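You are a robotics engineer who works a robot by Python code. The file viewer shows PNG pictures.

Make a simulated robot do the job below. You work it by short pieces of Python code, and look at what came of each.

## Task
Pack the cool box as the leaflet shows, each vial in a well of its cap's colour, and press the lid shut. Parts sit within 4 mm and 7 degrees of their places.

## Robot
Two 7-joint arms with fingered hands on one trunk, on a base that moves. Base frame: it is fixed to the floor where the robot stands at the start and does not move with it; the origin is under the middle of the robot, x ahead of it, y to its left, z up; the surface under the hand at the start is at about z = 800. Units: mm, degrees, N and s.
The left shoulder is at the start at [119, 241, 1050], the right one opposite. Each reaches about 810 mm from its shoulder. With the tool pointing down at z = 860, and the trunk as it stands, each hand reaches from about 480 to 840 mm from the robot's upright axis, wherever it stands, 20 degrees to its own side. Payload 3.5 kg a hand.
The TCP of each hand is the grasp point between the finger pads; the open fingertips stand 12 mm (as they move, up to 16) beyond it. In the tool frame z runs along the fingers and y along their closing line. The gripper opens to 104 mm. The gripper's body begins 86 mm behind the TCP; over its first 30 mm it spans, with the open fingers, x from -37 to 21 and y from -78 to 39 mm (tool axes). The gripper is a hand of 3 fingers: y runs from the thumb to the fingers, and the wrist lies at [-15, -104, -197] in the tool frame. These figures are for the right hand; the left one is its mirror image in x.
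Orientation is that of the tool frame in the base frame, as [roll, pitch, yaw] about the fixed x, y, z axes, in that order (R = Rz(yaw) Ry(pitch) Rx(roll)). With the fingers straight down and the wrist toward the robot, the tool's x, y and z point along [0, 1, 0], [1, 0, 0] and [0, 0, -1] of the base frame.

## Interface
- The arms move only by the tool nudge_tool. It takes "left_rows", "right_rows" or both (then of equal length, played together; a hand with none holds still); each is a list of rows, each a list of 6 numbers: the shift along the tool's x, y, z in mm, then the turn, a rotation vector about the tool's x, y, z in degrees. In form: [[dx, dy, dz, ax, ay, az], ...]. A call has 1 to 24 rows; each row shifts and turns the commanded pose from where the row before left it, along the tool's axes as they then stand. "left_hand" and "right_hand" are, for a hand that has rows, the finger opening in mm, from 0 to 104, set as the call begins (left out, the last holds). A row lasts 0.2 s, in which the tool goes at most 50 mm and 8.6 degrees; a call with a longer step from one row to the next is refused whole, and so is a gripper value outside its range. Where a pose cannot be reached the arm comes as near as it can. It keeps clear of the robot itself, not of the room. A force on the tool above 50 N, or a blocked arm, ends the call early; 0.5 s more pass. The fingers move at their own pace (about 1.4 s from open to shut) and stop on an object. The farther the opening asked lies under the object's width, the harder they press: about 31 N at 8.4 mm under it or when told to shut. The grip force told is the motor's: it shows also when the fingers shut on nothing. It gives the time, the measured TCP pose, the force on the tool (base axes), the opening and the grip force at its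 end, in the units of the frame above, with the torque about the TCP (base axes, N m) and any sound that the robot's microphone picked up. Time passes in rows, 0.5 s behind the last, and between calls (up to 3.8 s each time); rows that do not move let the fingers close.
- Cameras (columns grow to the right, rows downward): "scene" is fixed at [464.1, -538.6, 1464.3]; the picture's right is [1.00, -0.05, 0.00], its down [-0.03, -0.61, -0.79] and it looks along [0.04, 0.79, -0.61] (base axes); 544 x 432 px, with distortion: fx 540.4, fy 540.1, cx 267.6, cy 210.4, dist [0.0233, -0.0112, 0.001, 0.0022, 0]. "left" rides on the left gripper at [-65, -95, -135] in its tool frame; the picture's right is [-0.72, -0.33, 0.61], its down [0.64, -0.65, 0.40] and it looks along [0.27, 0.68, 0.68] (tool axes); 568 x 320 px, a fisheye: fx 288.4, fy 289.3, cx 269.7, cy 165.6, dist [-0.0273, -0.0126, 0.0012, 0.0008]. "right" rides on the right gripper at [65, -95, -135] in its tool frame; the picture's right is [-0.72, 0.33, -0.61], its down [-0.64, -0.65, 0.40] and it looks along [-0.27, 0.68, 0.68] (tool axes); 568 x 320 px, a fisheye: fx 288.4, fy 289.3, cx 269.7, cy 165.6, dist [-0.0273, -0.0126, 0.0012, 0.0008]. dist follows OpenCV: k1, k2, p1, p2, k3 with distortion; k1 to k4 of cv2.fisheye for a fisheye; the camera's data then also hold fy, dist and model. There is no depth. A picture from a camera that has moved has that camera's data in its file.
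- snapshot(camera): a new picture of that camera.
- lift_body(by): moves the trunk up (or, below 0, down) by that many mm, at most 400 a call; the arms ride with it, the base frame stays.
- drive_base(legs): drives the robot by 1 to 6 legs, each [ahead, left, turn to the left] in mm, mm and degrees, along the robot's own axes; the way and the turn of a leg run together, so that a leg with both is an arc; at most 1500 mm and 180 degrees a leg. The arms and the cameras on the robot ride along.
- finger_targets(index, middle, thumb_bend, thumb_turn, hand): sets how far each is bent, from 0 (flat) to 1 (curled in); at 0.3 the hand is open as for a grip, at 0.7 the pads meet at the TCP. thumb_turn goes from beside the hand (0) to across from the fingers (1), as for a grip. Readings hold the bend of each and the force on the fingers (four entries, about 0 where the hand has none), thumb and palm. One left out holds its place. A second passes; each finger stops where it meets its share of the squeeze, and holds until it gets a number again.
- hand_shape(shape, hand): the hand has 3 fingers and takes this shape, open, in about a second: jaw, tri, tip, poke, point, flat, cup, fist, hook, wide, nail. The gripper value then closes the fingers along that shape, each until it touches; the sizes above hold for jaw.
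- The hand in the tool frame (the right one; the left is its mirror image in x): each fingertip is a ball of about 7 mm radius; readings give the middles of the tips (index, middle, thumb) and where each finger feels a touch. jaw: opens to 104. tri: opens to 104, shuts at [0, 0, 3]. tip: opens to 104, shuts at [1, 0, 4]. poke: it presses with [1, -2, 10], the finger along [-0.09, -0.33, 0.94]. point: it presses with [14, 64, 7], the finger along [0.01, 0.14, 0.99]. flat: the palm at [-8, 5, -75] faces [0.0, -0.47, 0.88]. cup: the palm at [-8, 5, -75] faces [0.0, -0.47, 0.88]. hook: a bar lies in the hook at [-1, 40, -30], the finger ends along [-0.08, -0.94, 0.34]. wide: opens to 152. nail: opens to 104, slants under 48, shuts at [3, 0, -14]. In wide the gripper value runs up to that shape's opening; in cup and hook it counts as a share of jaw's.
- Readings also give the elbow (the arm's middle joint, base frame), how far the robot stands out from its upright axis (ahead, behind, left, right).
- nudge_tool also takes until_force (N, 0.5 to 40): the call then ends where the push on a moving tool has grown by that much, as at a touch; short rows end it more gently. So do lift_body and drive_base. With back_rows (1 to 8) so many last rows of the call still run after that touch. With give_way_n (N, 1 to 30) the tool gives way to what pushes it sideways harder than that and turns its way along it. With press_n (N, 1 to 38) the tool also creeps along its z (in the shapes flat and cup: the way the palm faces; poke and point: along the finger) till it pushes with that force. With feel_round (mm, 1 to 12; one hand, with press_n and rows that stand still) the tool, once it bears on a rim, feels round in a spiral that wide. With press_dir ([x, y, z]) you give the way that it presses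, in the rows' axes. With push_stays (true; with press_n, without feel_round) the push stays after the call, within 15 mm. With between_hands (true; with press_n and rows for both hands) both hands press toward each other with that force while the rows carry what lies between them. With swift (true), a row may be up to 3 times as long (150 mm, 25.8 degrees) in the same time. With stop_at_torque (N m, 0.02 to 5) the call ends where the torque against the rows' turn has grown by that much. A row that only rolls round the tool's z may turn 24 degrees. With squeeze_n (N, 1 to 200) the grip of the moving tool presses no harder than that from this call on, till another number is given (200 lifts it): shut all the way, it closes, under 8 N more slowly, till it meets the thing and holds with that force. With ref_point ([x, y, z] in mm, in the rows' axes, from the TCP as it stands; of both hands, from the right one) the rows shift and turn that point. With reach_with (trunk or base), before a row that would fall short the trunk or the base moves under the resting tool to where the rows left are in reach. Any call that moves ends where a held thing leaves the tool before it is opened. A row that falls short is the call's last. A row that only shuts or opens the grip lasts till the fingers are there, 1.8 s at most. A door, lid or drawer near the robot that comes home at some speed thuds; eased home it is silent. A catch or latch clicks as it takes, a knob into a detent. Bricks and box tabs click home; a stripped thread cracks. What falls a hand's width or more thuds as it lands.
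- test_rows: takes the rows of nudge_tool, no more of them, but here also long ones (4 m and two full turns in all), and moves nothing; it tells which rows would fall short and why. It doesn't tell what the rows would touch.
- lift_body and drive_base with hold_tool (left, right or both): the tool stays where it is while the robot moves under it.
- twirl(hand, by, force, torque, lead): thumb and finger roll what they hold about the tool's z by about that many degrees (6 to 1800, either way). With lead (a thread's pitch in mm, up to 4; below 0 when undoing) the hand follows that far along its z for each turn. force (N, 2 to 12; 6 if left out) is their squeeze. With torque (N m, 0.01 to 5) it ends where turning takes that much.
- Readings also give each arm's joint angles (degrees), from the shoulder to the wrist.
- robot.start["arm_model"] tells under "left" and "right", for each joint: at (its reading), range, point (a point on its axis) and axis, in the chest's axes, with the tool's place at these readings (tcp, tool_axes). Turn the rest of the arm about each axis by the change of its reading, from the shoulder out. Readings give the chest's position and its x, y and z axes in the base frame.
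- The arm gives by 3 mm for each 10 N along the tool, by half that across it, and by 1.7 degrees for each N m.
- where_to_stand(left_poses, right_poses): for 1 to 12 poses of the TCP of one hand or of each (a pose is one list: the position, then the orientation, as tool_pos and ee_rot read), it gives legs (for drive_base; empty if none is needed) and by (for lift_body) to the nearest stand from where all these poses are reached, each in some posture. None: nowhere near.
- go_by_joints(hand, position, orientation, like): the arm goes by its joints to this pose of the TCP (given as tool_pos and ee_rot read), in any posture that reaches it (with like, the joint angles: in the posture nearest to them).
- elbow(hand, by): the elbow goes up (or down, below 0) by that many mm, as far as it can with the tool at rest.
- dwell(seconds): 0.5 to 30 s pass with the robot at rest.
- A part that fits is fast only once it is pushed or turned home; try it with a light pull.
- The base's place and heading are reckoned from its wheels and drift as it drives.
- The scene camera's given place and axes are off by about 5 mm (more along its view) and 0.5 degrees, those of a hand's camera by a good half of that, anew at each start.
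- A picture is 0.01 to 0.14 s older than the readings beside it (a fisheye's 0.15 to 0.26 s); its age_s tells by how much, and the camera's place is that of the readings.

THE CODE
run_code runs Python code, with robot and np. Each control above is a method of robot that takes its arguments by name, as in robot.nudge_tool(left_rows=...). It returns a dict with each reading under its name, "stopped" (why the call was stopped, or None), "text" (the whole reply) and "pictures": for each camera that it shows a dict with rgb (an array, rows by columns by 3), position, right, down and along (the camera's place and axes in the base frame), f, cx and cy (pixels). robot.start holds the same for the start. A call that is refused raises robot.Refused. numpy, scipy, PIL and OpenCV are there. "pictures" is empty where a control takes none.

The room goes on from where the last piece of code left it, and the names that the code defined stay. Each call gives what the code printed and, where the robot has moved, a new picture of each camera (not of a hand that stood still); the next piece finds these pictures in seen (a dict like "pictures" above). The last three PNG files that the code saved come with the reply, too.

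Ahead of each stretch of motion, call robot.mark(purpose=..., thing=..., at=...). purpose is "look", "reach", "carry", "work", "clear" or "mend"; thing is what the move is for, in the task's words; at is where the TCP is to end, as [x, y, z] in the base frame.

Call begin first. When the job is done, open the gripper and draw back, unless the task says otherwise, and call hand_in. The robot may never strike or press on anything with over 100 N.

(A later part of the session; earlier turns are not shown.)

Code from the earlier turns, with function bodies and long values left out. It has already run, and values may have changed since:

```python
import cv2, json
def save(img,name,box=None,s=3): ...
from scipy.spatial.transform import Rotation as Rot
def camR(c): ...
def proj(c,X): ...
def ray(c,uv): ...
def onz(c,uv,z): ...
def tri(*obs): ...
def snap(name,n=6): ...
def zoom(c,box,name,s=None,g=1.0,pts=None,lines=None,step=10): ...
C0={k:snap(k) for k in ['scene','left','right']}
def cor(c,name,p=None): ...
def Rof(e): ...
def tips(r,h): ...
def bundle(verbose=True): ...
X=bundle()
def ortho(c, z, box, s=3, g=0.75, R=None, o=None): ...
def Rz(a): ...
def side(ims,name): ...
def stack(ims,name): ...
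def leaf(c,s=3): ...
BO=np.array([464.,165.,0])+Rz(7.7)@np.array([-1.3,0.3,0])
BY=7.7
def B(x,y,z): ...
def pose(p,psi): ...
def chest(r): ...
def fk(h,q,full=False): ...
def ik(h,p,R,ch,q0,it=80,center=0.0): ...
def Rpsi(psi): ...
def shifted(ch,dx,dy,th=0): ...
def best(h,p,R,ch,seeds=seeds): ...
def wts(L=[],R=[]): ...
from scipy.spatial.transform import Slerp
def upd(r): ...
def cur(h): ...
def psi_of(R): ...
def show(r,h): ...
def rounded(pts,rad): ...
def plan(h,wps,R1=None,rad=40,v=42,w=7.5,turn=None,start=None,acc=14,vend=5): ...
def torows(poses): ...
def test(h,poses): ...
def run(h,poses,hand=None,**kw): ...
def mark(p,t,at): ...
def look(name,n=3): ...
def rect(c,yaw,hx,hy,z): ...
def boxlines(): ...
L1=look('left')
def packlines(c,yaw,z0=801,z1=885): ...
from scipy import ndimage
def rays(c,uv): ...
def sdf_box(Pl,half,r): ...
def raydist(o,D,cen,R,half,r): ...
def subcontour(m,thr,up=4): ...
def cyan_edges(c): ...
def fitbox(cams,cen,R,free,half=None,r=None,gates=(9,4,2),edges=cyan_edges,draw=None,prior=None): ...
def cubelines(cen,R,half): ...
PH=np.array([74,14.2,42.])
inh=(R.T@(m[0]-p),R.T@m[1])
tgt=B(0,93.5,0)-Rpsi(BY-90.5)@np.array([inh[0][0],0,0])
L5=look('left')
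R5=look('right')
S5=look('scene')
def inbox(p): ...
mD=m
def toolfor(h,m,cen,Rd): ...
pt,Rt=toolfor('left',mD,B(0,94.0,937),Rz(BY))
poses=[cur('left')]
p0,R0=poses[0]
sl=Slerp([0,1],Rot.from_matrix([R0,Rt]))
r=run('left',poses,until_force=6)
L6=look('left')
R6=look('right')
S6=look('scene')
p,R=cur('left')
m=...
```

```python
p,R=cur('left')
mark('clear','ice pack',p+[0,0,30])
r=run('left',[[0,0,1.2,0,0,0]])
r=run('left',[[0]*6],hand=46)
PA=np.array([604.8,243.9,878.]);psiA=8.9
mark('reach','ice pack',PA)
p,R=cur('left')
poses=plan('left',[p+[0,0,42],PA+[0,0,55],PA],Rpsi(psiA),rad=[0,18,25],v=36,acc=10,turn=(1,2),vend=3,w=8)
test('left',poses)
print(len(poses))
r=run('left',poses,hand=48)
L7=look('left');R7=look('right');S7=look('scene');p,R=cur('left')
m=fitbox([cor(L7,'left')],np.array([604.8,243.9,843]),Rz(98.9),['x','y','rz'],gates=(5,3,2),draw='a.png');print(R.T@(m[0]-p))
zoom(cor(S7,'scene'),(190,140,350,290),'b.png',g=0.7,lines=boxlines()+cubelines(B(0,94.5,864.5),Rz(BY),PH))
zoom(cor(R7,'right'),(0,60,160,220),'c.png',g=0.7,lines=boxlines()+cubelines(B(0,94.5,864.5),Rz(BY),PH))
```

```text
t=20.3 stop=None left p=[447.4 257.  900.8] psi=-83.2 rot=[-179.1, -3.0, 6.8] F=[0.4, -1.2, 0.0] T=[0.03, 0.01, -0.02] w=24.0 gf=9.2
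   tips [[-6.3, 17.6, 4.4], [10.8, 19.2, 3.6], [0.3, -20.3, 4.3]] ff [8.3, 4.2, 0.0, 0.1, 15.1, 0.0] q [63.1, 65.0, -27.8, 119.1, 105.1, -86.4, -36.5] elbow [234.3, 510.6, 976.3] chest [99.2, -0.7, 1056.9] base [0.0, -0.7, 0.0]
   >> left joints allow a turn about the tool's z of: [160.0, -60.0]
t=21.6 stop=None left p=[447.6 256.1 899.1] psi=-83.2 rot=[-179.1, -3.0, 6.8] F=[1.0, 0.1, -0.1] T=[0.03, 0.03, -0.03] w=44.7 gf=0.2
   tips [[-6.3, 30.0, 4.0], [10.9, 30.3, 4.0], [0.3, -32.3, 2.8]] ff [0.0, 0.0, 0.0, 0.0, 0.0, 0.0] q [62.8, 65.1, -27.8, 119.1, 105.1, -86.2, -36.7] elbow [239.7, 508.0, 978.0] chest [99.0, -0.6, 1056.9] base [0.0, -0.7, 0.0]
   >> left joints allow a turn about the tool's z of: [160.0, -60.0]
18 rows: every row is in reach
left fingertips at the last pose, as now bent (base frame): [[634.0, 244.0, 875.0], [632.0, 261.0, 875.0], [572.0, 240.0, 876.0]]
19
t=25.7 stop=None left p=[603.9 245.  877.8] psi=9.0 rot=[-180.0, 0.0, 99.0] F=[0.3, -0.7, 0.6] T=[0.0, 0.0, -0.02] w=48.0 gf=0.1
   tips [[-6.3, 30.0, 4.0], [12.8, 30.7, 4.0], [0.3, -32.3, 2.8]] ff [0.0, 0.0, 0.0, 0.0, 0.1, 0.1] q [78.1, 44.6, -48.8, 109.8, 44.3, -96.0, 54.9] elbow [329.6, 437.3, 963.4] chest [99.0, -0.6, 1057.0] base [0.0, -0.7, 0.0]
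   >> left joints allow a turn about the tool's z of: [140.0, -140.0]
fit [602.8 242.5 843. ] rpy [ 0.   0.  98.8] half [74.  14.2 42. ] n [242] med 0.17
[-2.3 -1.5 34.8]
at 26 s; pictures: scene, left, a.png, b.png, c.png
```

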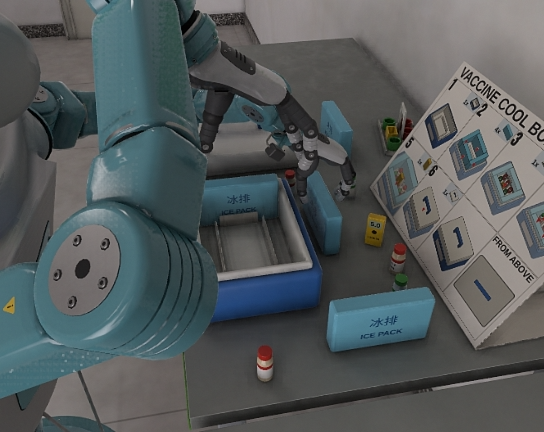

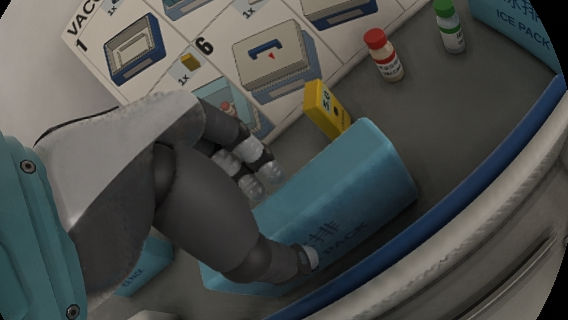

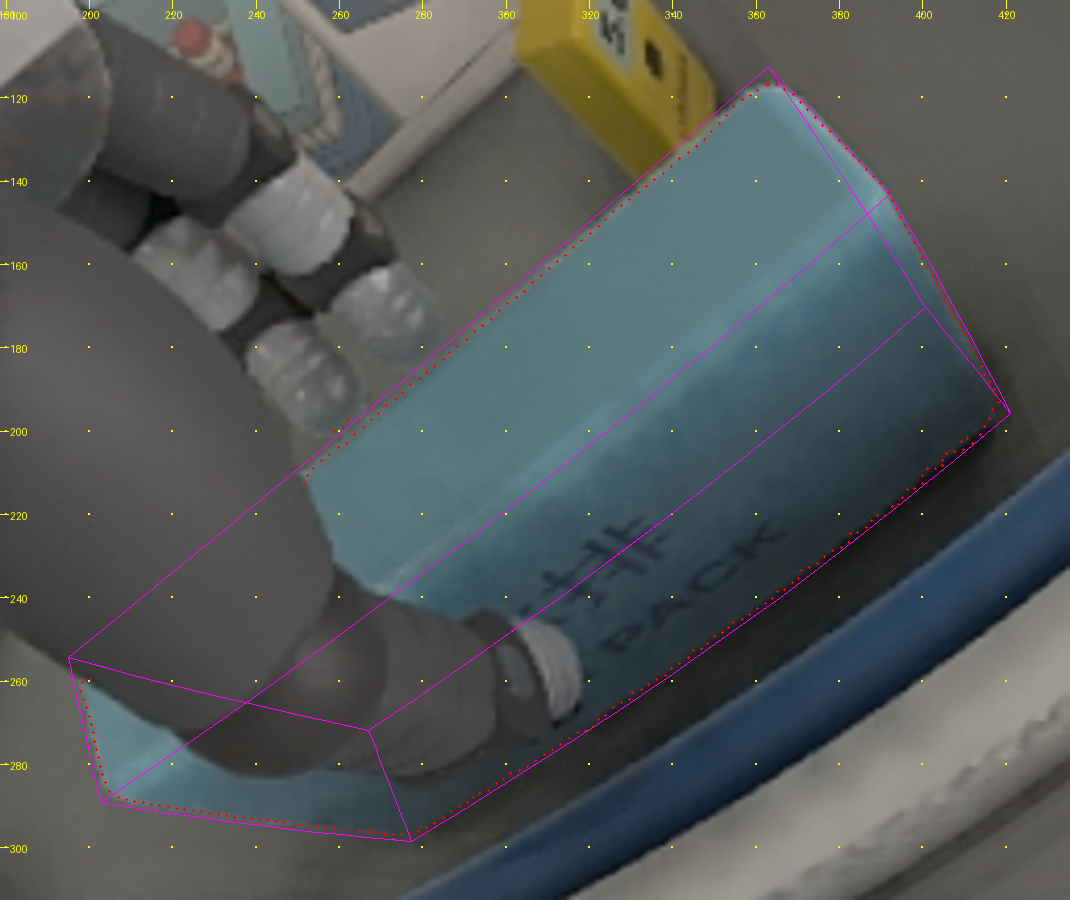

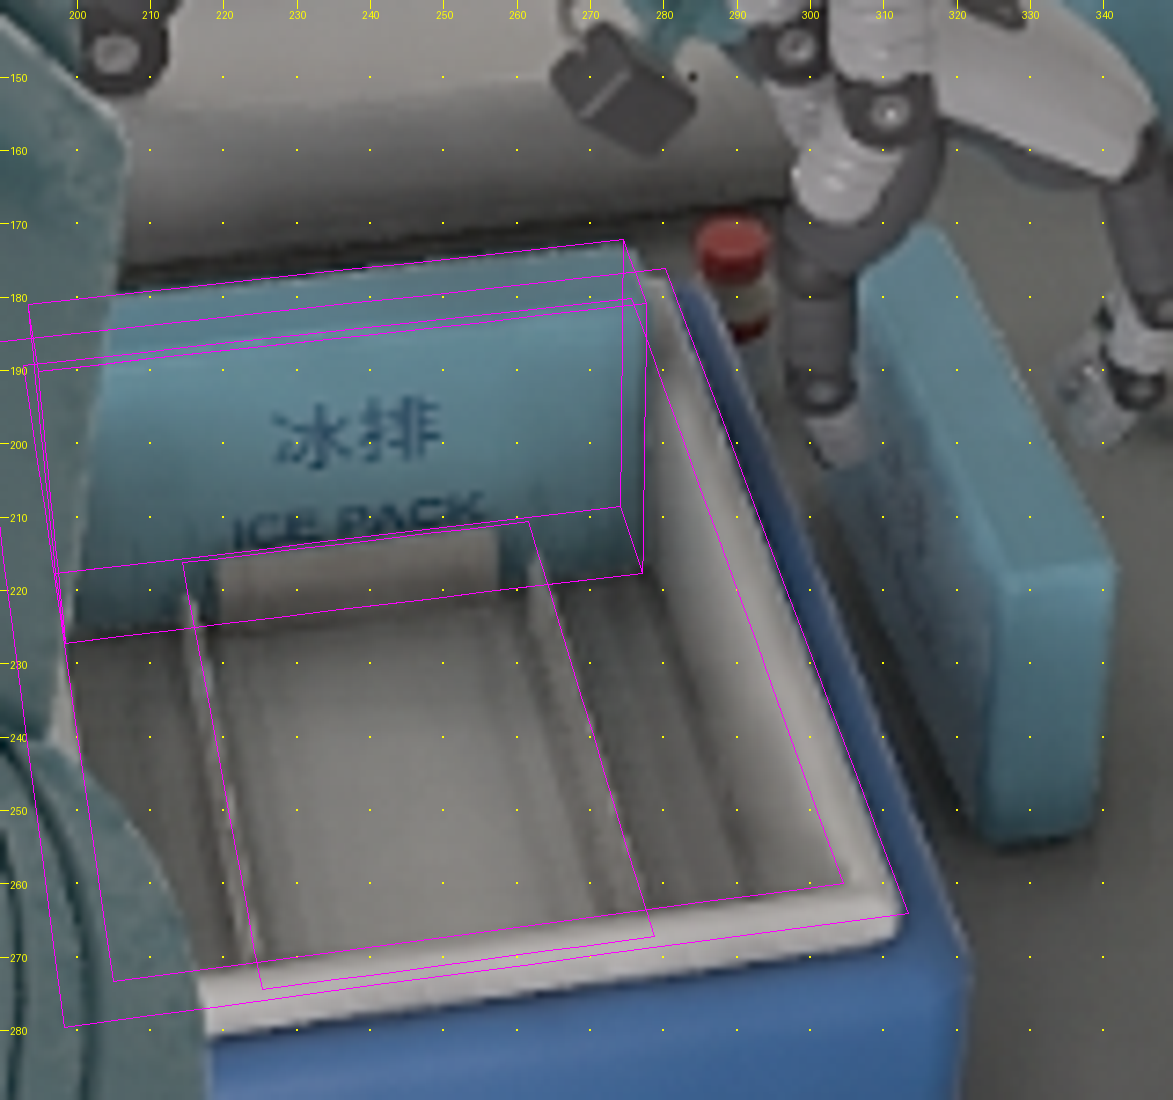

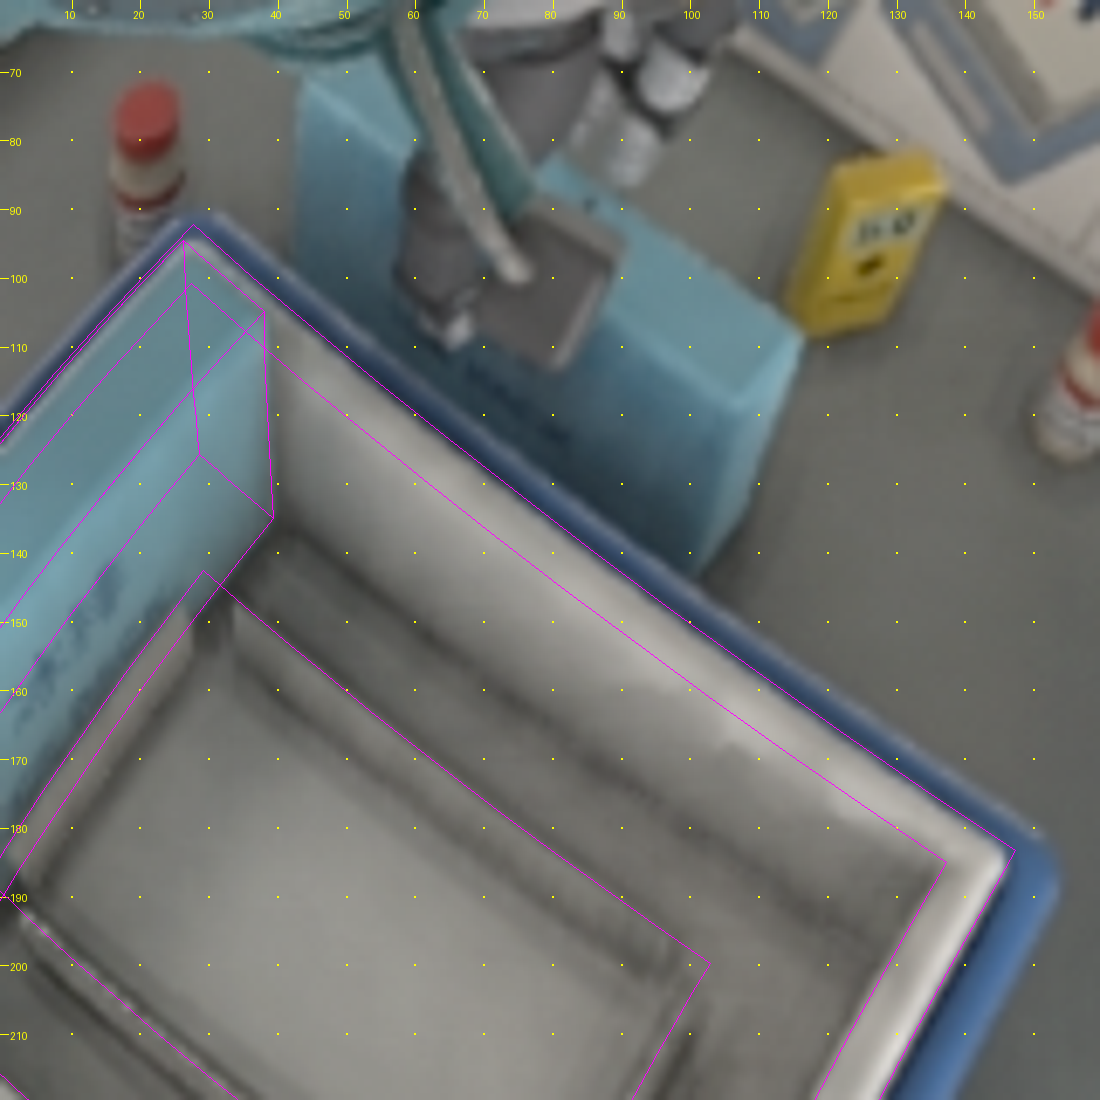

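```python
r=run('left',[[-1.6,-1.0,0,0,0,0]],hand=34)
r=run('left',[[0]*6],hand=22)
print(r.get('left_touch'))
ff=r['left_finger forces']
assert min(ff[0],ff[1])>1.5 and r['left_grip_width']>22
p,R=cur('left')
inh=(np.array([-0.7,-0.5,35.]),R.T@Rz(98.8))
tgt=B(60.8,0,975)-Rpsi(BY)@np.array([-0.7,-0.5,0])
mark('carry','ice pack',[tgt[0],tgt[1],899])
poses=plan('left',[p+[0,0,112],[tgt[0],tgt[1],990],tgt],Rpsi(BY),rad=[0,35,14],v=32,acc=9,turn=(1,2),vend=3)
print(np.array([inbox(q[0]) for q in poses]))
test('left',poses)
```

```text
t=26.3 stop=None left p=[602.6 243.9 877. ] psi=9.0 rot=[-180.0, 0.0, 99.0] F=[0.7, -0.2, -0.9] T=[0.01, 0.01, 0.0] w=39.9 gf=0.2
   tips [[-5.7, 26.0, 4.5], [10.6, 26.9, 3.6], [-0.7, -27.1, 2.5]] ff [0.1, 0.0, 0.0, 0.1, 0.0, 0.1] q [78.1, 44.6, -48.8, 110.1, 44.2, -96.2, 55.2] elbow [327.6, 434.9, 962.5] chest [99.0, -0.6, 1057.0] base [0.0, -0.7, 0.0]
   >> left joints allow a turn about the tool's z of: [140.0, -140.0]
t=27.6 stop=None left p=[602.6 243.7 876.9] psi=9.0 rot=[-180.0, 0.1, 99.0] F=[-0.6, -0.4, 0.4] T=[0.03, 0.03, -0.05] w=24.4 gf=17.5
   tips [[-5.9, 20.4, 4.1], [10.0, 21.3, 2.5], [-0.4, -18.7, 1.4]] ff [14.0, 8.4, 0.0, 0.0, 22.6, 0.0] q [78.0, 44.6, -48.8, 110.2, 44.2, -96.2, 55.2] elbow [327.6, 434.9, 962.5] chest [99.0, -0.6, 1057.0] base [0.0, -0.7, 0.0]
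   >> left joints allow a turn about the tool's z of: [140.0, -140.0]
[[-6.3, 15.7, 4.1], [10.8, 16.5, 3.1], [0.3, -14.3, 1.7]]
[[149.2  59.1 876.9]
 [149.2  59.1 886.5]
 [149.2  59.1 903.9]
 [149.2  59.1 929.3]
 [149.   59.  959.2]
 [137.4  51.3 984.4]
 [114.2  35.9 989.3]
 [ 94.2  22.5 989.6]
 [ 78.   11.8 989.8]
 [ 66.1   3.9 988.1]
 [ 61.6   0.9 980.2]
 [ 61.3   0.7 975. ]]
11 rows: every row is in reach
left fingertips at the last pose, as now bent (base frame): [[544.0, 171.0, 973.0], [543.0, 187.0, 974.0], [505.0, 171.0, 975.0]]
at 28 s; pictures: scene, left
```

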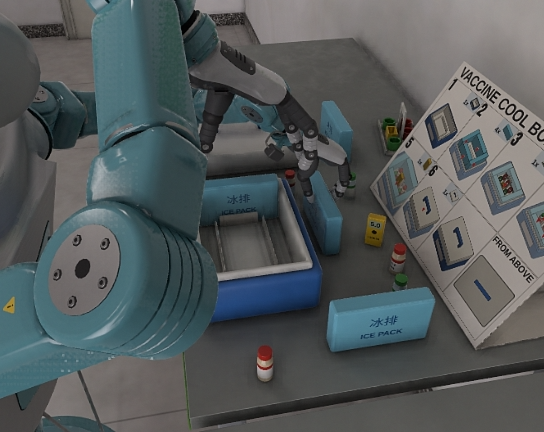

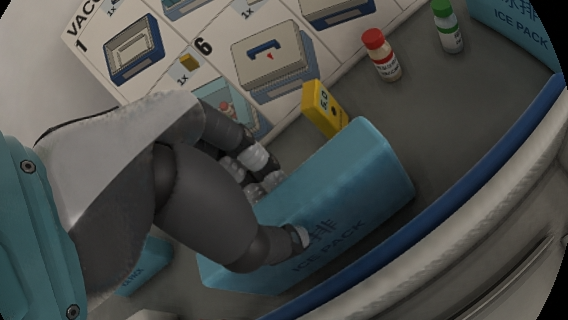

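```python
tgt=B(60.8,0,980)-Rpsi(BY)@np.array([-0.7,0.5,0])
poses=plan('left',[p+[0,0,108],B(100,1,988),[tgt[0],tgt[1],988],tgt],Rpsi(BY),rad=[0,35,30,10],v=32,acc=9,turn=(1,2),vend=3)
r=run('left',torows(poses)+[[0]*6]*2)
L8=look('left');R8=look('right');p,R=cur('left')
m=fitbox([cor(L8,'left')],p+R@inh[0],R@inh[1],['x','y','z','rz','rx','ry'],gates=(6,3,2),draw='a.png')
print(inbox(m[0]),'tilt in box',Rot.from_matrix(Rz(BY+90).T@m[1]).as_euler('xyz',degrees=True),R.T@(m[0]-p))
ortho(cor(L8,'left'),888,(-105,105,-140,140),4,R=Rz(BY),o=BO).save('b.png')
zoom(cor(R8,'right'),(0,60,200,280),'c.png',g=0.7,lines=boxlines()+cubelines(*m))
```

```text
t=30.3 stop=None left p=[522.6 173.7 981.1] psi=7.8 rot=[179.9, 0.1, 97.8] F=[0.1, -0.7, -2.9] T=[-0.01, 0.01, 0.02] w=24.9 gf=9.3
   tips [[-5.9, 20.4, 4.1], [11.2, 19.9, 4.1], [-0.2, -20.8, 2.7]] ff [4.9, 3.7, 0.1, 0.0, 8.7, 0.1] q [111.6, 44.1, -70.0, 122.3, 68.5, -103.7, 78.8] elbow [349.1, 428.7, 1086.4] chest [99.4, 0.8, 1058.1] base [0.0, -0.7, 0.0]
   >> left joints allow a turn about the tool's z of: [220.0, -130.0]
fit [523.7 174.2 946.1] rpy [-0.6 -0.7 98.5] half [74.  14.2 42. ] n [205] med 0.15
[ 61.7   0.8 946.1] tilt in box [-0.6 -0.7  0.8] [ 0.4  1.1 35. ]
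at 30 s; pictures: scene, left, a.png, b.png, c.png
```

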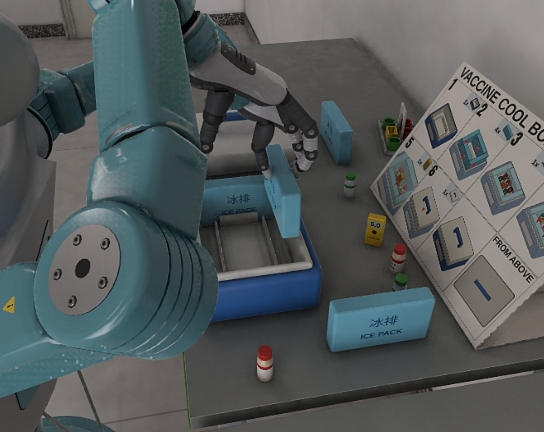

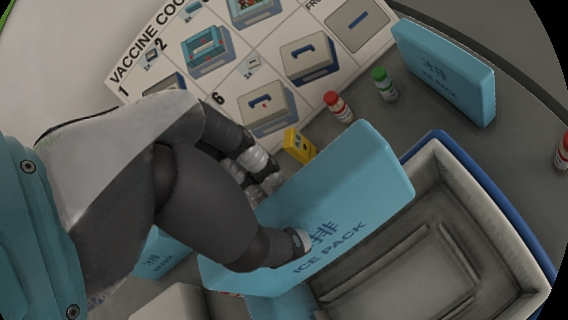

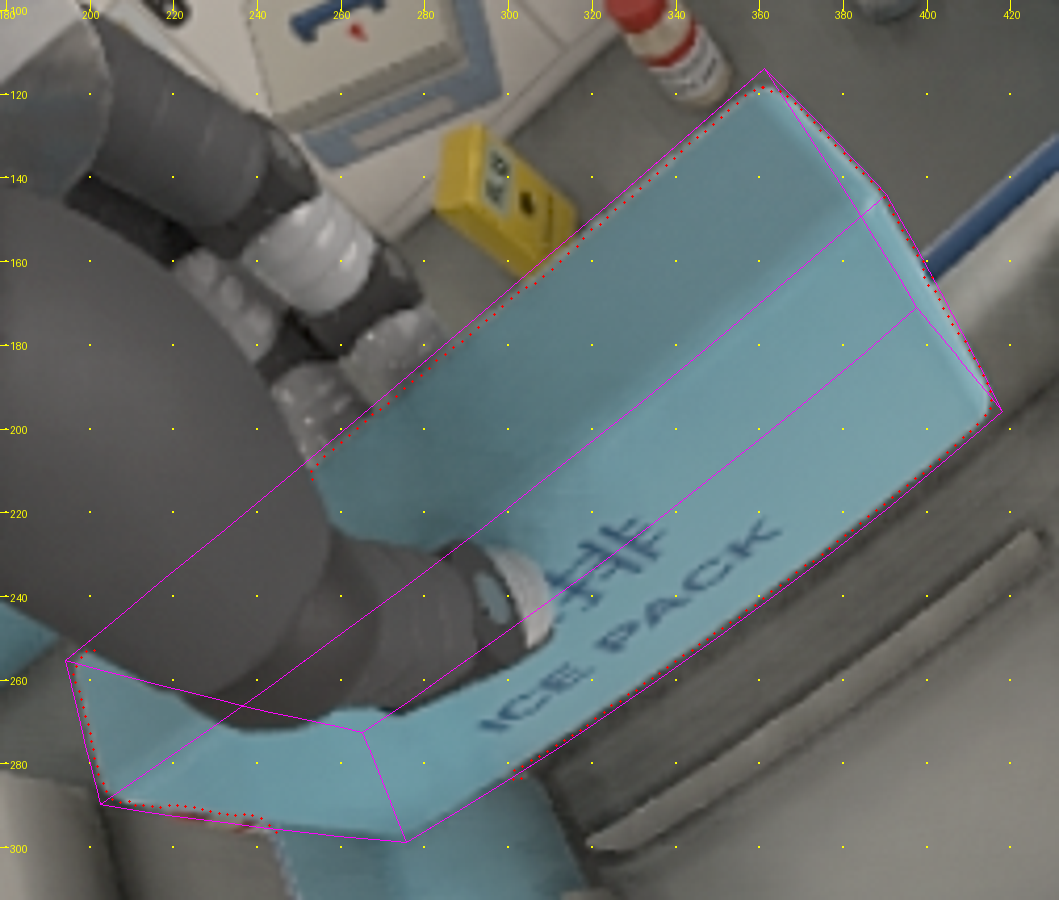

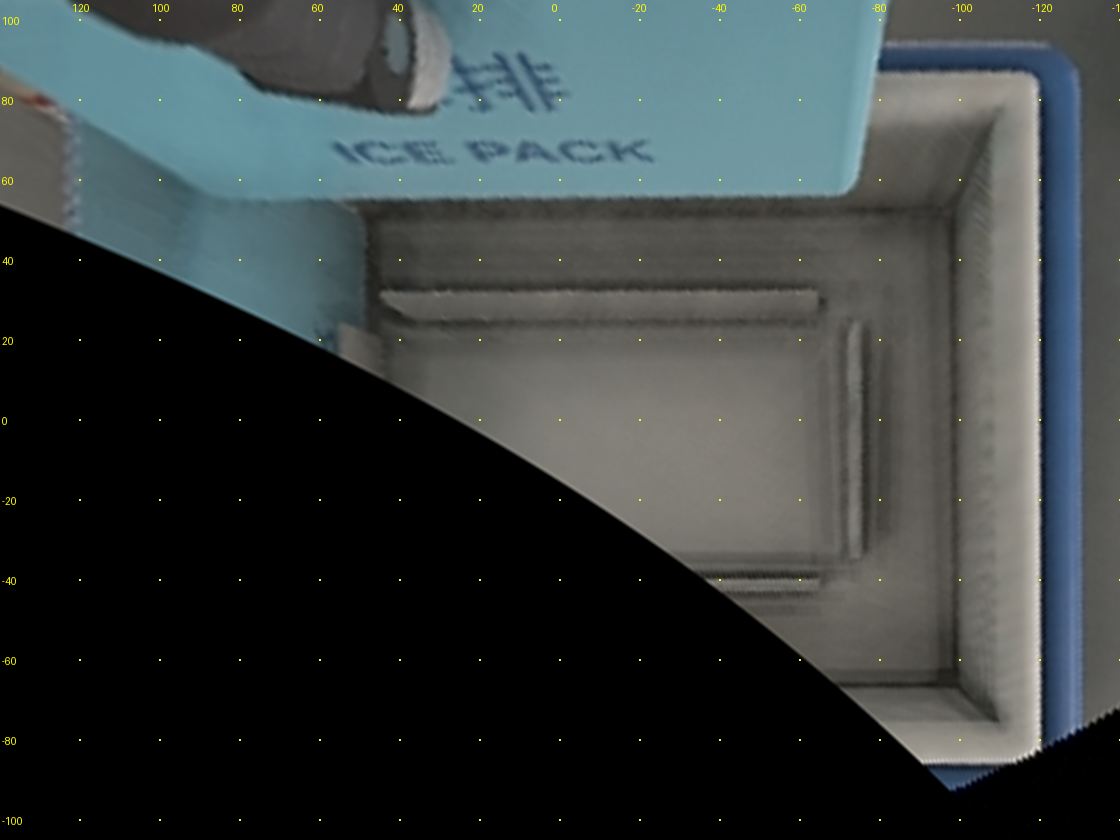

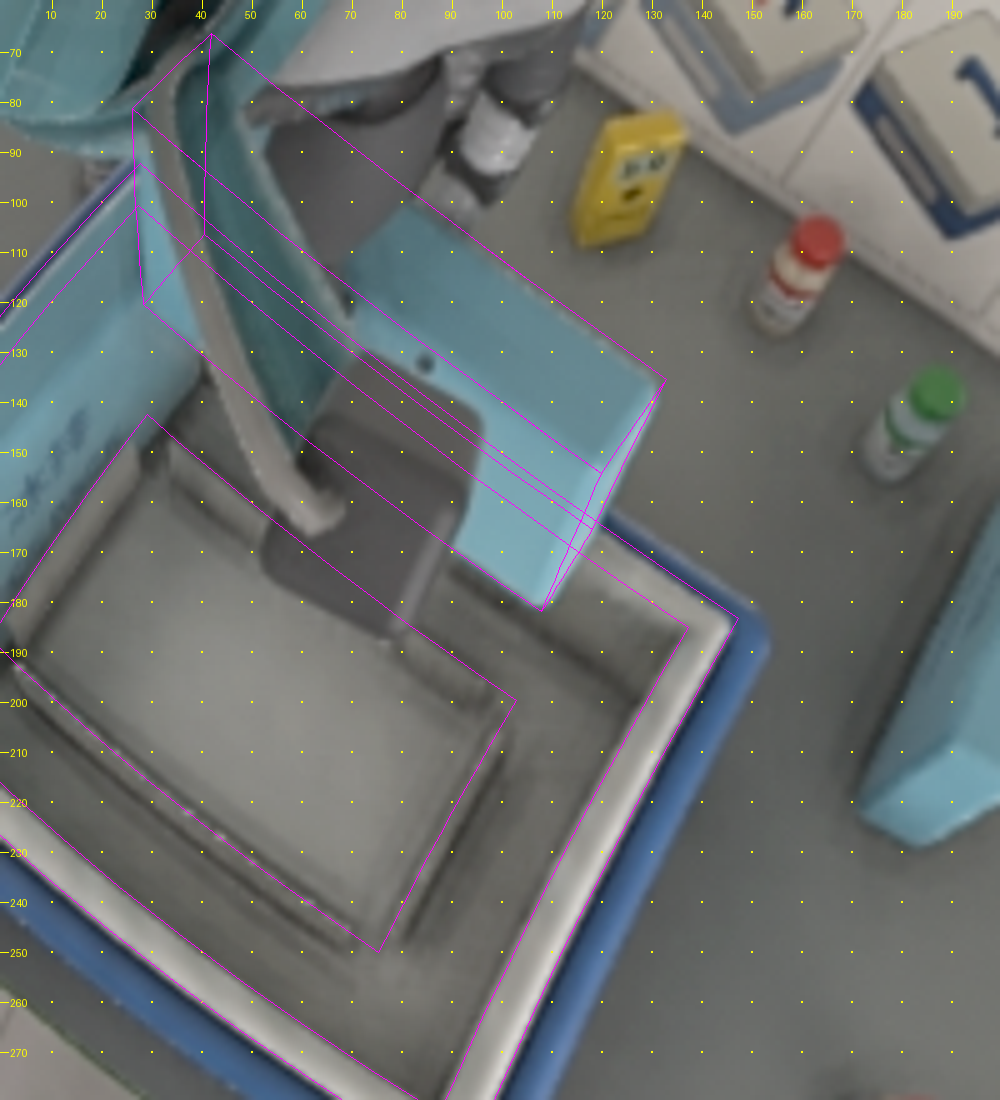

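```python
def insert(h,m,cen,Rd,zend,force=5,step=5,n0=2):
    pt,Rt=toolfor(h,m,cen,Rd);p0,R0=cur(h);poses=[(p0,R0)]
    sl=Slerp([0,1],Rot.from_matrix([R0,Rt]))
    for t in np.arange(1,n0+1)/n0: poses.append((p0+(pt-p0)*t,sl(t).as_matrix()))
    d=cen[2]-zend;n=int(np.ceil(d/step))
    for k in range(1,n+1): poses.append((pt-[0,0,d*k/n],Rt))
    return run(h,poses,until_force=force)
r=insert('left',m,B(60.2,0,938),Rz(BY+90),863.5)
L9=look('left');R9=look('right');S9=look('scene')
mm=cubelines(B(60.3,0,864.5),Rz(BY+90),PH)
zoom(cor(S9,'scene'),(190,140,350,290),'b.png',g=0.7,lines=boxlines()+mm)
zoom(cor(R9,'right'),(0,60,200,280),'c.png',g=0.7,lines=boxlines()+mm)
```

```text
t=34.2 stop=None left p=[520.6 173.4 902.2] psi=7.2 rot=[-179.5, 0.8, 97.2] F=[1.1, 0.3, 1.0] T=[0.01, -0.08, 0.03] w=23.8 gf=12.4
   tips [[-6.3, 18.8, 4.3], [10.2, 20.4, 4.1], [0.2, -20.0, 3.3]] ff [11.9, 4.9, 0.1, 0.0, 12.9, 0.0] q [102.7, 47.3, -76.1, 127.5, 58.5, -96.4, 82.3] elbow [341.6, 444.1, 1045.3] chest [98.9, 1.2, 1057.4] base [0.0, -0.7, 0.0]
   >> left joints allow a turn about the tool's z of: [230.0, -120.0]
at 34 s; pictures: scene, left, b.png, c.png
```

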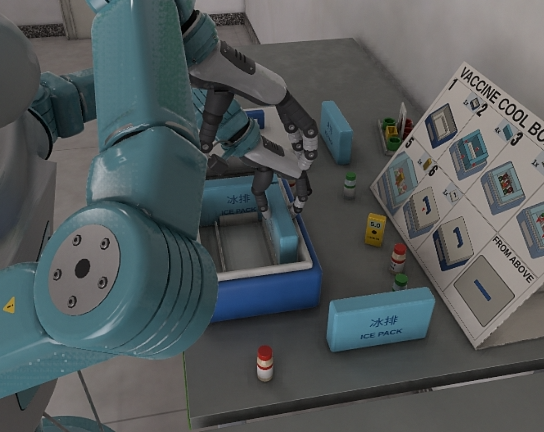

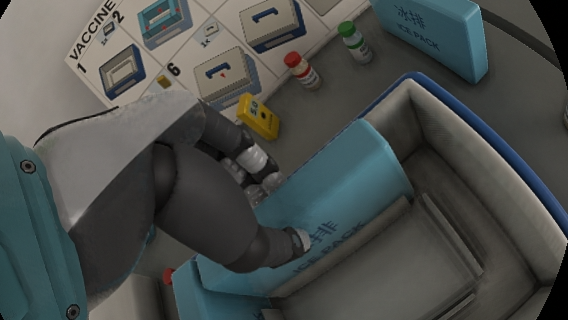

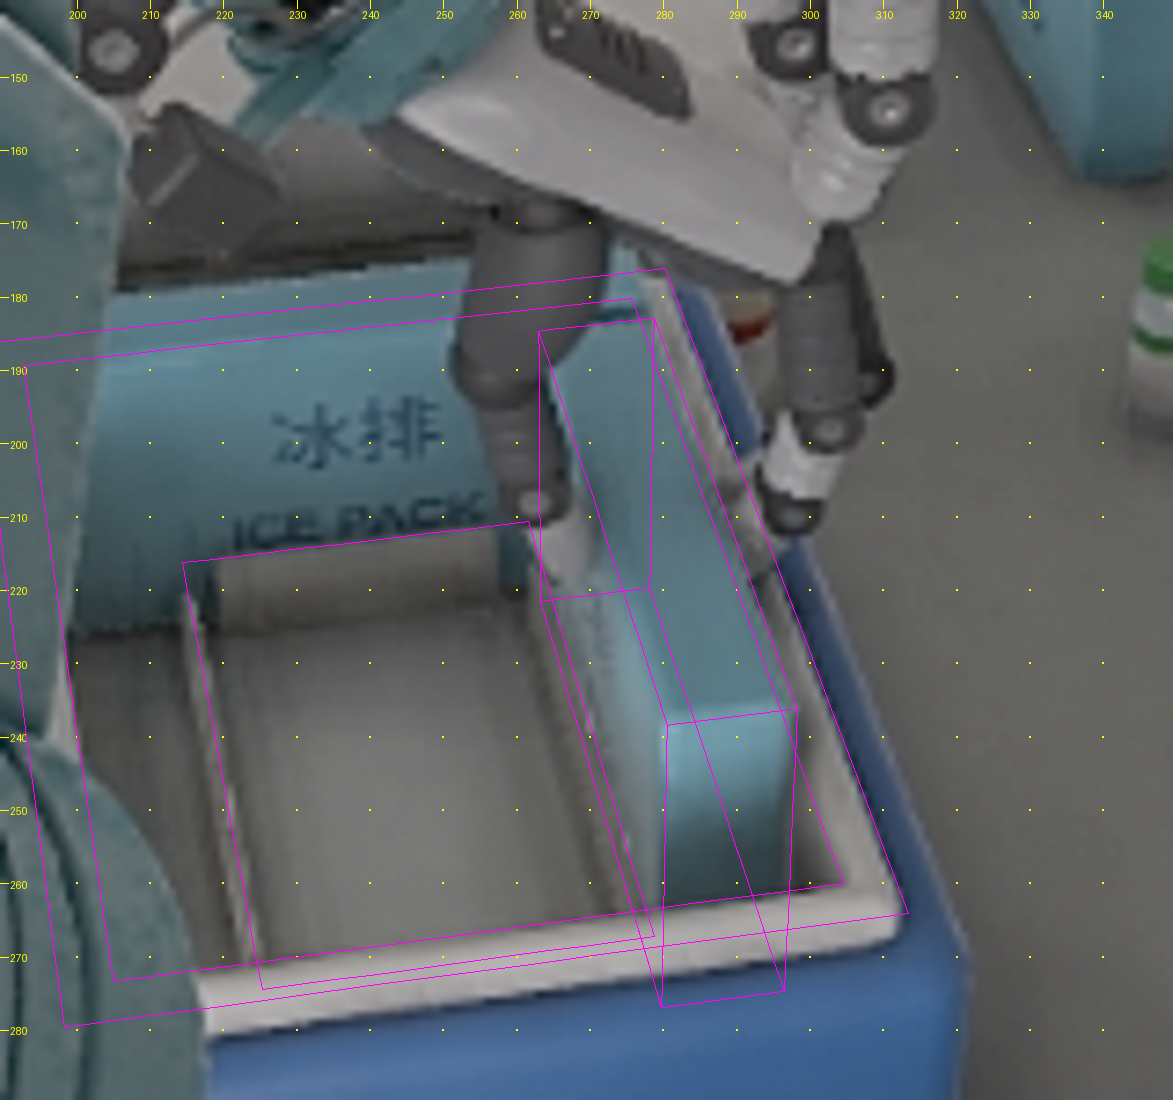

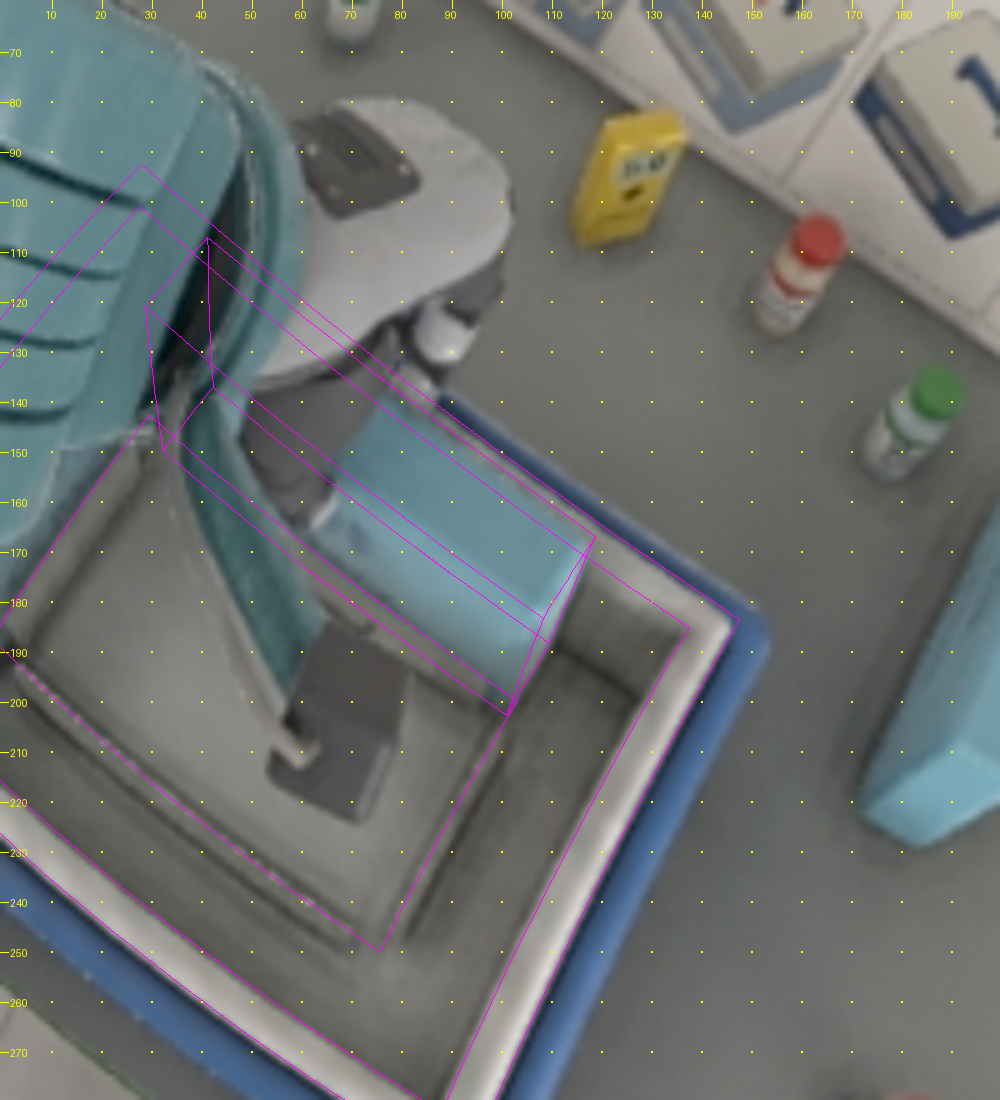

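```python
p,R=cur('left')
mark('clear','ice pack',p+[0,0,55])
r=run('left',[[0]*6],hand=46)
p,R=cur('left')
r=run('left',plan('left',[p+[0,0,55]],Rpsi(8),v=25,acc=10,vend=8))
L10=look('left');R10=look('right');S10=look('scene')
mm=cubelines(B(60.3,0,866.5),Rz(BY+90),PH)
zoom(cor(R10,'right'),(0,60,200,280),'c.png',g=0.7,lines=boxlines()+mm)
zoom(cor(L10,'left'),(180,60,568,320),'b.png',g=0.7,lines=boxlines()+mm)
mark('reach','ice pack',[677,537,878])
r=upd(robot.drive_base(legs=[[55,235,0]]));show(r,'left');show(r,'right')
```

```text
t=35.7 stop=None left p=[520.8 172.9 899.3] psi=7.1 rot=[-179.3, 0.7, 97.1] F=[0.9, 0.5, -0.1] T=[0.0, -0.02, -0.02] w=46.5 gf=0.0
   tips [[-5.7, 31.0, 3.4], [10.4, 31.6, 4.4], [0.6, -31.0, 2.9]] ff [0.0, 0.0, 0.0, 0.1, 0.1, 0.0] q [102.6, 47.3, -76.1, 127.6, 58.5, -96.4, 82.3] elbow [345.2, 441.5, 1044.5] chest [99.1, 1.1, 1057.3] base [0.0, -0.7, 0.0]
   >> left joints allow a turn about the tool's z of: [230.0, -120.0]
t=37.0 stop=None left p=[521.9 174.8 955.4] psi=7.8 rot=[-179.9, 0.5, 97.8] F=[0.3, -0.9, -0.7] T=[0.03, 0.02, 0.01] w=46.5 gf=0.1
   tips [[-5.7, 31.0, 3.4], [11.9, 29.2, 4.2], [0.6, -31.0, 2.9]] ff [0.1, 0.0, 0.1, 0.0, 0.1, 0.1] q [108.4, 45.4, -71.2, 124.9, 65.6, -101.8, 80.2] elbow [348.0, 438.0, 1071.2] chest [99.1, 1.1, 1057.3] base [0.0, -0.7, 0.0]
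   >> left joints allow a turn about the tool's z of: [220.0, -130.0]
t=39.0 stop=None left p=[572.2 409.4 955. ] psi=8.0 rot=[-179.9, 0.4, 98.0] F=[0.0, 0.4, -1.2] T=[0.02, 0.04, 0.0] w=46.5 gf=0.0
   tips [[-5.7, 31.0, 3.4], [11.9, 29.2, 4.2], [0.6, -31.0, 2.9]] ff [0.0, 0.1, 0.0, 0.0, 0.0, 0.0] q [108.4, 45.4, -71.2, 125.0, 65.6, -101.8, 80.2] elbow [397.8, 672.1, 1070.5] chest [150.8, 234.7, 1057.3] base [53.8, 235.1, 0.5]
t=39.0 stop=None right p=[ 524.9  223.8 1128. ] psi=0.1 rot=[179.9, -0.1, 90.1] F=[-0.1, 0.4, 0.6] T=[0.01, 0.0, 0.02] w=103.7 gf=0.0
   tips [[5.7, 58.2, 2.2], [-11.3, 58.8, 3.9], [0.1, -59.1, 2.3]] ff [0.0, 0.1, 0.0, 0.1, 0.0, 0.0] q [131.9, 11.6, -63.9, 97.5, -98.6, 114.8, -98.5] elbow [436.1, -43.1, 1194.0] chest [150.8, 234.7, 1057.3] base [53.8, 235.1, 0.5]
at 39 s; pictures: scene, right, left, c.png, b.png
```

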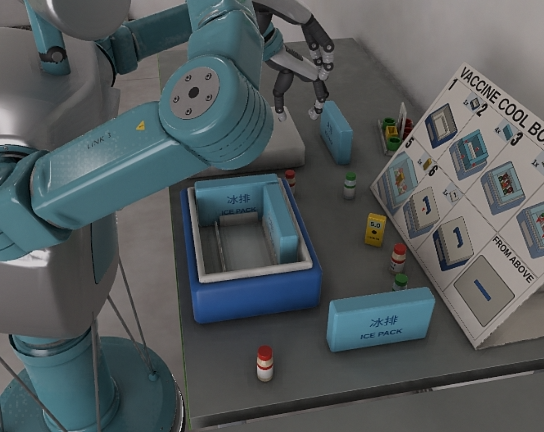

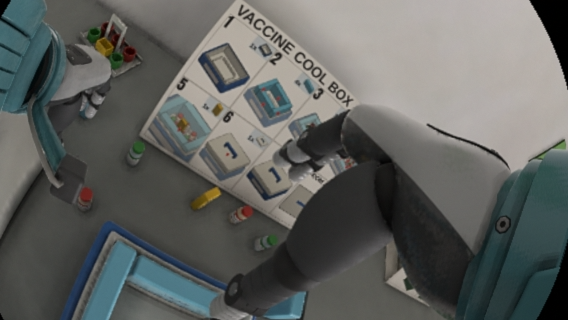

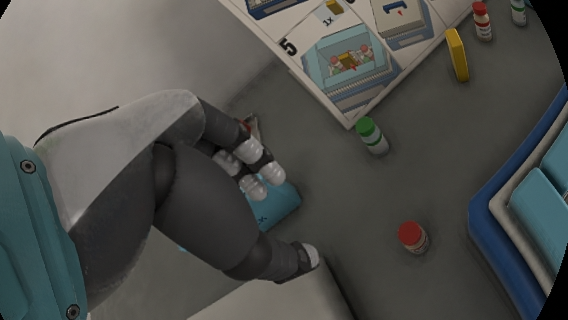

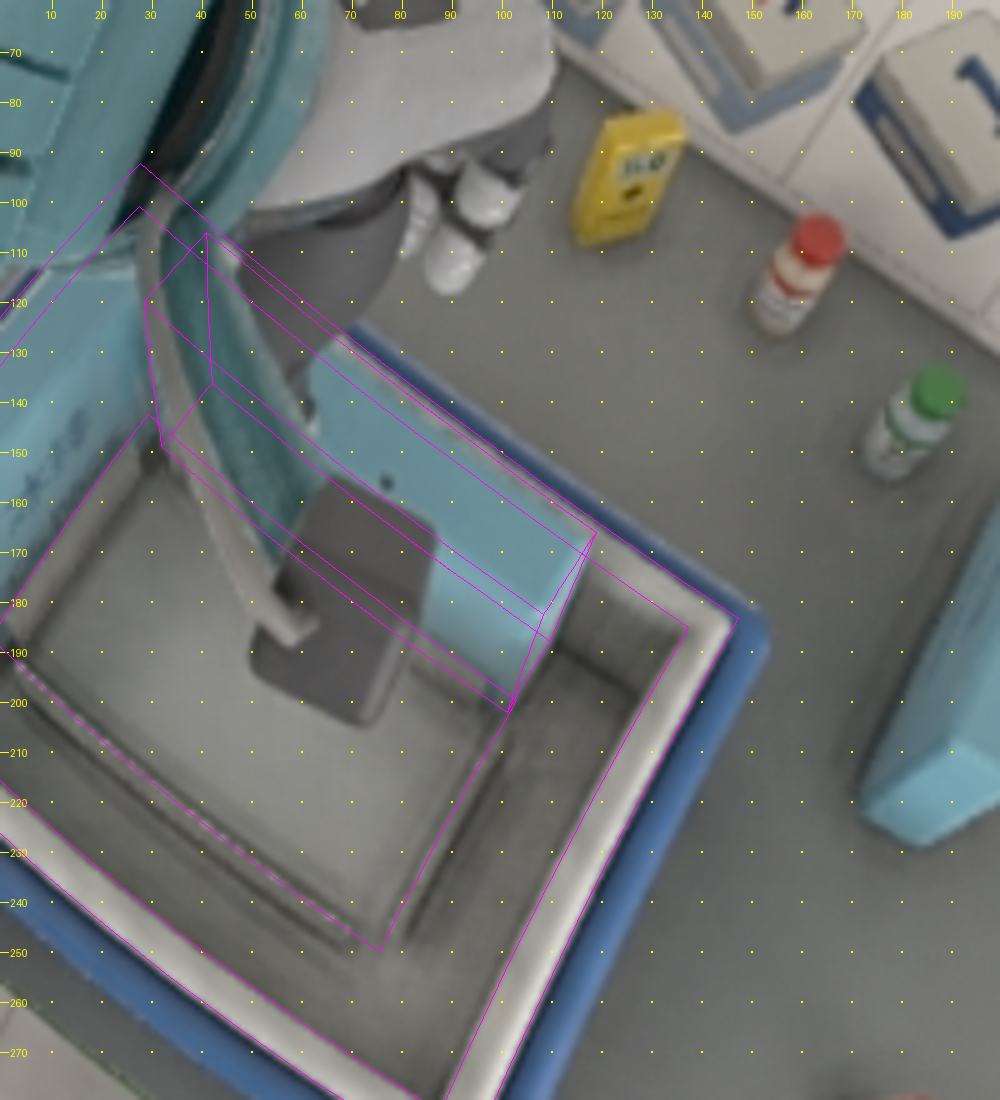

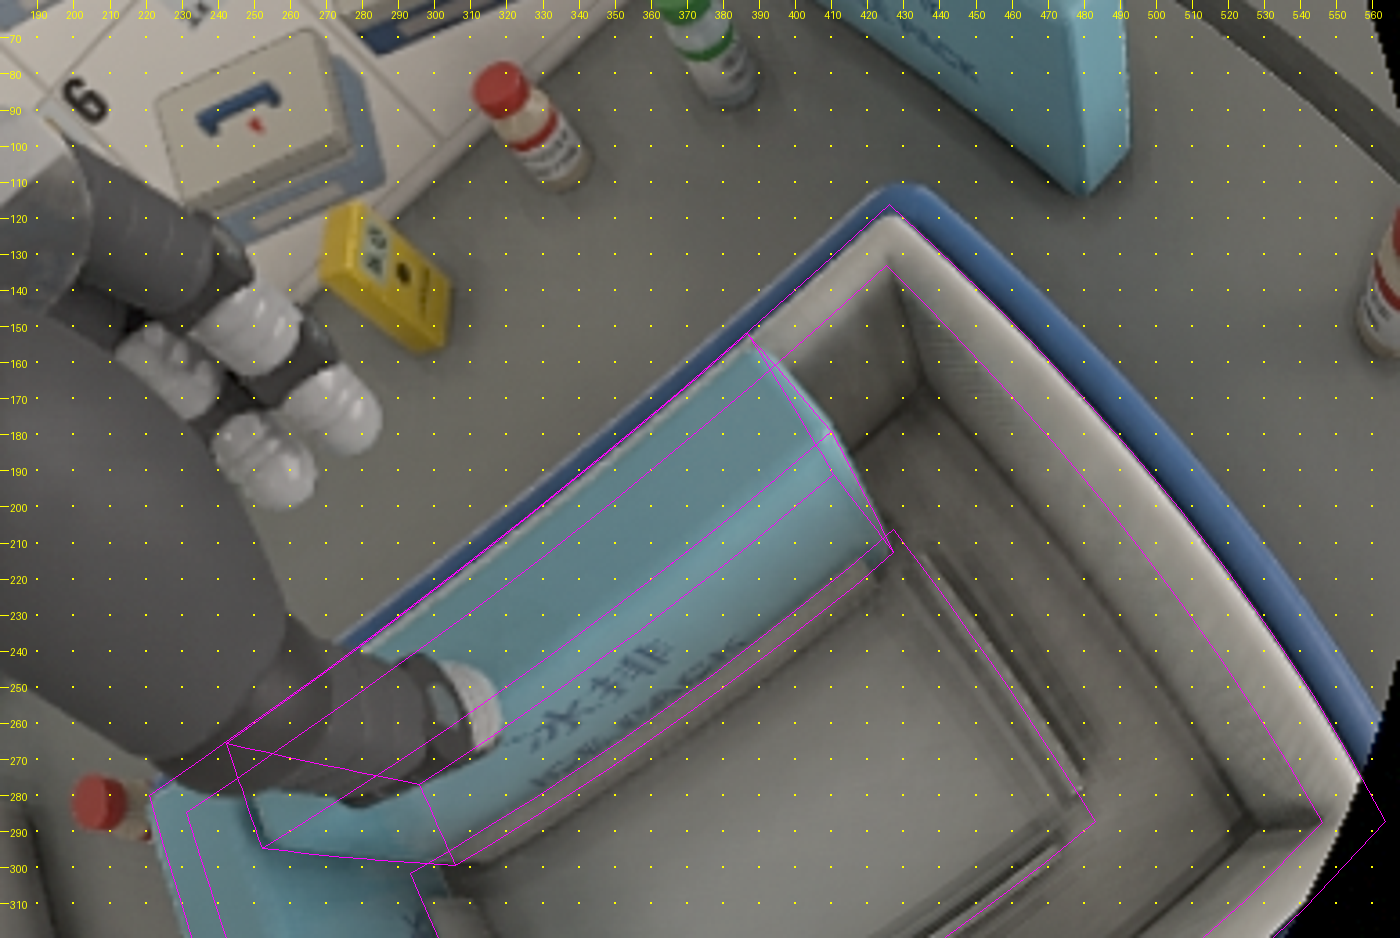

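```python
L11=look('left');R11=look('right');S11=look('scene')
def colmask(c,col):
    im=c['rgb'].astype(float);Rr,G,Bb=im[...,0],im[...,1],im[...,2]
    if col=='R': return (Rr-np.maximum(G,Bb))/(Rr+15)
    if col=='G': return (G-np.maximum(Rr,Bb))/(G+15)
    if col=='Y': return (np.minimum(Rr,G)-Bb)/(np.minimum(Rr,G)+15)
def capcen(c,P_,col,rad=9.5,hh=4.5):
    uv=proj(c,P_)[0];d=np.linalg.norm(P_-c['position']);rp=c['f']*rad/d
    H,W=c['rgb'].shape[:2]
    if not(rp+2<uv[0]<W-rp-2 and rp+2<uv[1]<H-rp-2): return None
    x0,y0=int(max(0,uv[0]-3*rp-4)),int(max(0,uv[1]-3*rp-4));x1,y1=int(min(W,uv[0]+3*rp+5)),int(min(H,uv[1]+3*rp+5))
    m=colmask(c,col)[y0:y1,x0:x1].astype(np.float32);up=6
    M=cv2.resize(m,None,fx=up,fy=up,interpolation=cv2.INTER_LINEAR)
    thr=0.33 if col=='R' else 0.2
    lab,n=ndimage.label(M>thr)
    best_=None
    ct=abs((P_-c['position'])[2])/d;A0=(np.pi*rad**2*ct+2*rad*2*hh*np.sqrt(1-ct*ct))*(c['f']/d)**2
    for i in range(1,n+1):
        yy,xx=np.nonzero(lab==i);A=len(xx)/up**2
        p=np.array([(xx.mean()+.5)/up-.5+x0,(yy.mean()+.5)/up-.5+y0])
        if 0.6<A/A0<1.5 and (best_ is None or np.linalg.norm(p-uv)<best_[2]): best_=(p,A/A0,np.linalg.norm(p-uv))
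    return best_
V={k:X[k]-[0,0,4.3] for k in['R1','R2','R3','G1','G2']}
views=[('scene',C0['scene'],0),('left',C0['left'],0),('right',C0['right'],0),('left',L1,0),('left',L5,0),('left',L6,0),('left',L7,0),('left',L8,0),('left',L9,0),('left',L10,0),('left',L11,1),('right',R11,1)]
CAP=[]
for i,(n,c,st) in enumerate(views):
    for k,P_ in V.items():
        b=capcen(cor(c,n),P_,k[0])
        if b: print(i,n,k,b[0],round(b[1],2),b[0]-proj(cor(c,n),P_)[0]);CAP.append((k,n,c,st,b[0],b[1],i))
```

```text
0 scene R1 [289.4 173.4] 1.05 [-0.3 -0.8]
0 scene R2 [399.7 248.6] 1.19 [ 0.5 -0.1]
0 scene R3 [264.5 352.8] 1.17 [-0.1  0.4]
0 scene G1 [350.3 175.7] 0.99 [-0.  -0.3]
0 scene G2 [400.8 279.4] 1.08 [ 0.3 -0.1]
1 left R1 [355.8 159.3] 1.04 [-0.4  0.5]
1 left R2 [398.   18.9] 1.02 [-0.4 -0.2]
1 left G1 [323.7 106.9] 0.95 [-0.5  0.3]
2 right R1 [20.8 77.2] 0.96 [-0.3  0. ]
2 right R2 [163. 108.] 1.04 [ 0.1 -0.2]
2 right R3 [183.2 285.9] 1.01 [0.8 0.1]
2 right G1 [72.8 48.4] 0.94 [-0.1 -0.2]
2 right G2 [187.1 138.2] 0.97 [ 0.4 -0.4]
3 left R3 [241.8  43.6] 0.83 [-1.1 -0. ]
3 left G1 [175.5 288.9] 0.95 [-0.6  0. ]
4 left R2 [176.4 246. ] 0.91 [-1.  -0.1]
4 left R3 [258.6  81.3] 0.94 [-1.5 -0.4]
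5 left R3 [225.1  53.9] 0.9 [-0.3 -0.4]
6 left R2 [375.   38.4] 1.04 [ 0.8 -0.2]
7 left R2 [330.6  97.9] 1.01 [-0.9 -0.5]
7 left G2 [378.7  73.6] 1.01 [-0.9 -0.8]
8 left R2 [292.2  59.1] 0.99 [-0.9 -0.5]
8 left G2 [346.5  28.8] 0.94 [-0.8 -0.4]
9 left R1 [207.1 282.2] 1.02 [-0.4  0.2]
9 left R2 [318.5  84.6] 1.02 [-0.2 -0.9]
9 left G2 [368.4  58.4] 1.03 [-0.2 -1.1]
10 left R1 [409.3 232.8] 1.07 [1.2 2.4]
10 left G1 [364.9 126.2] 1.04 [0.4 1.8]
11 right R1 [ 85.8 194.3] 1.0 [-0.5  2.4]
11 right R2 [246.8 210.9] 1.05 [-0.  1.]
11 right G1 [138.2 147.1] 1.03 [-0.8  1.4]
11 right G2 [271.7 239.7] 0.95 [-0.  1.]
at 39 s; pictures: none, as the robot has not moved
```

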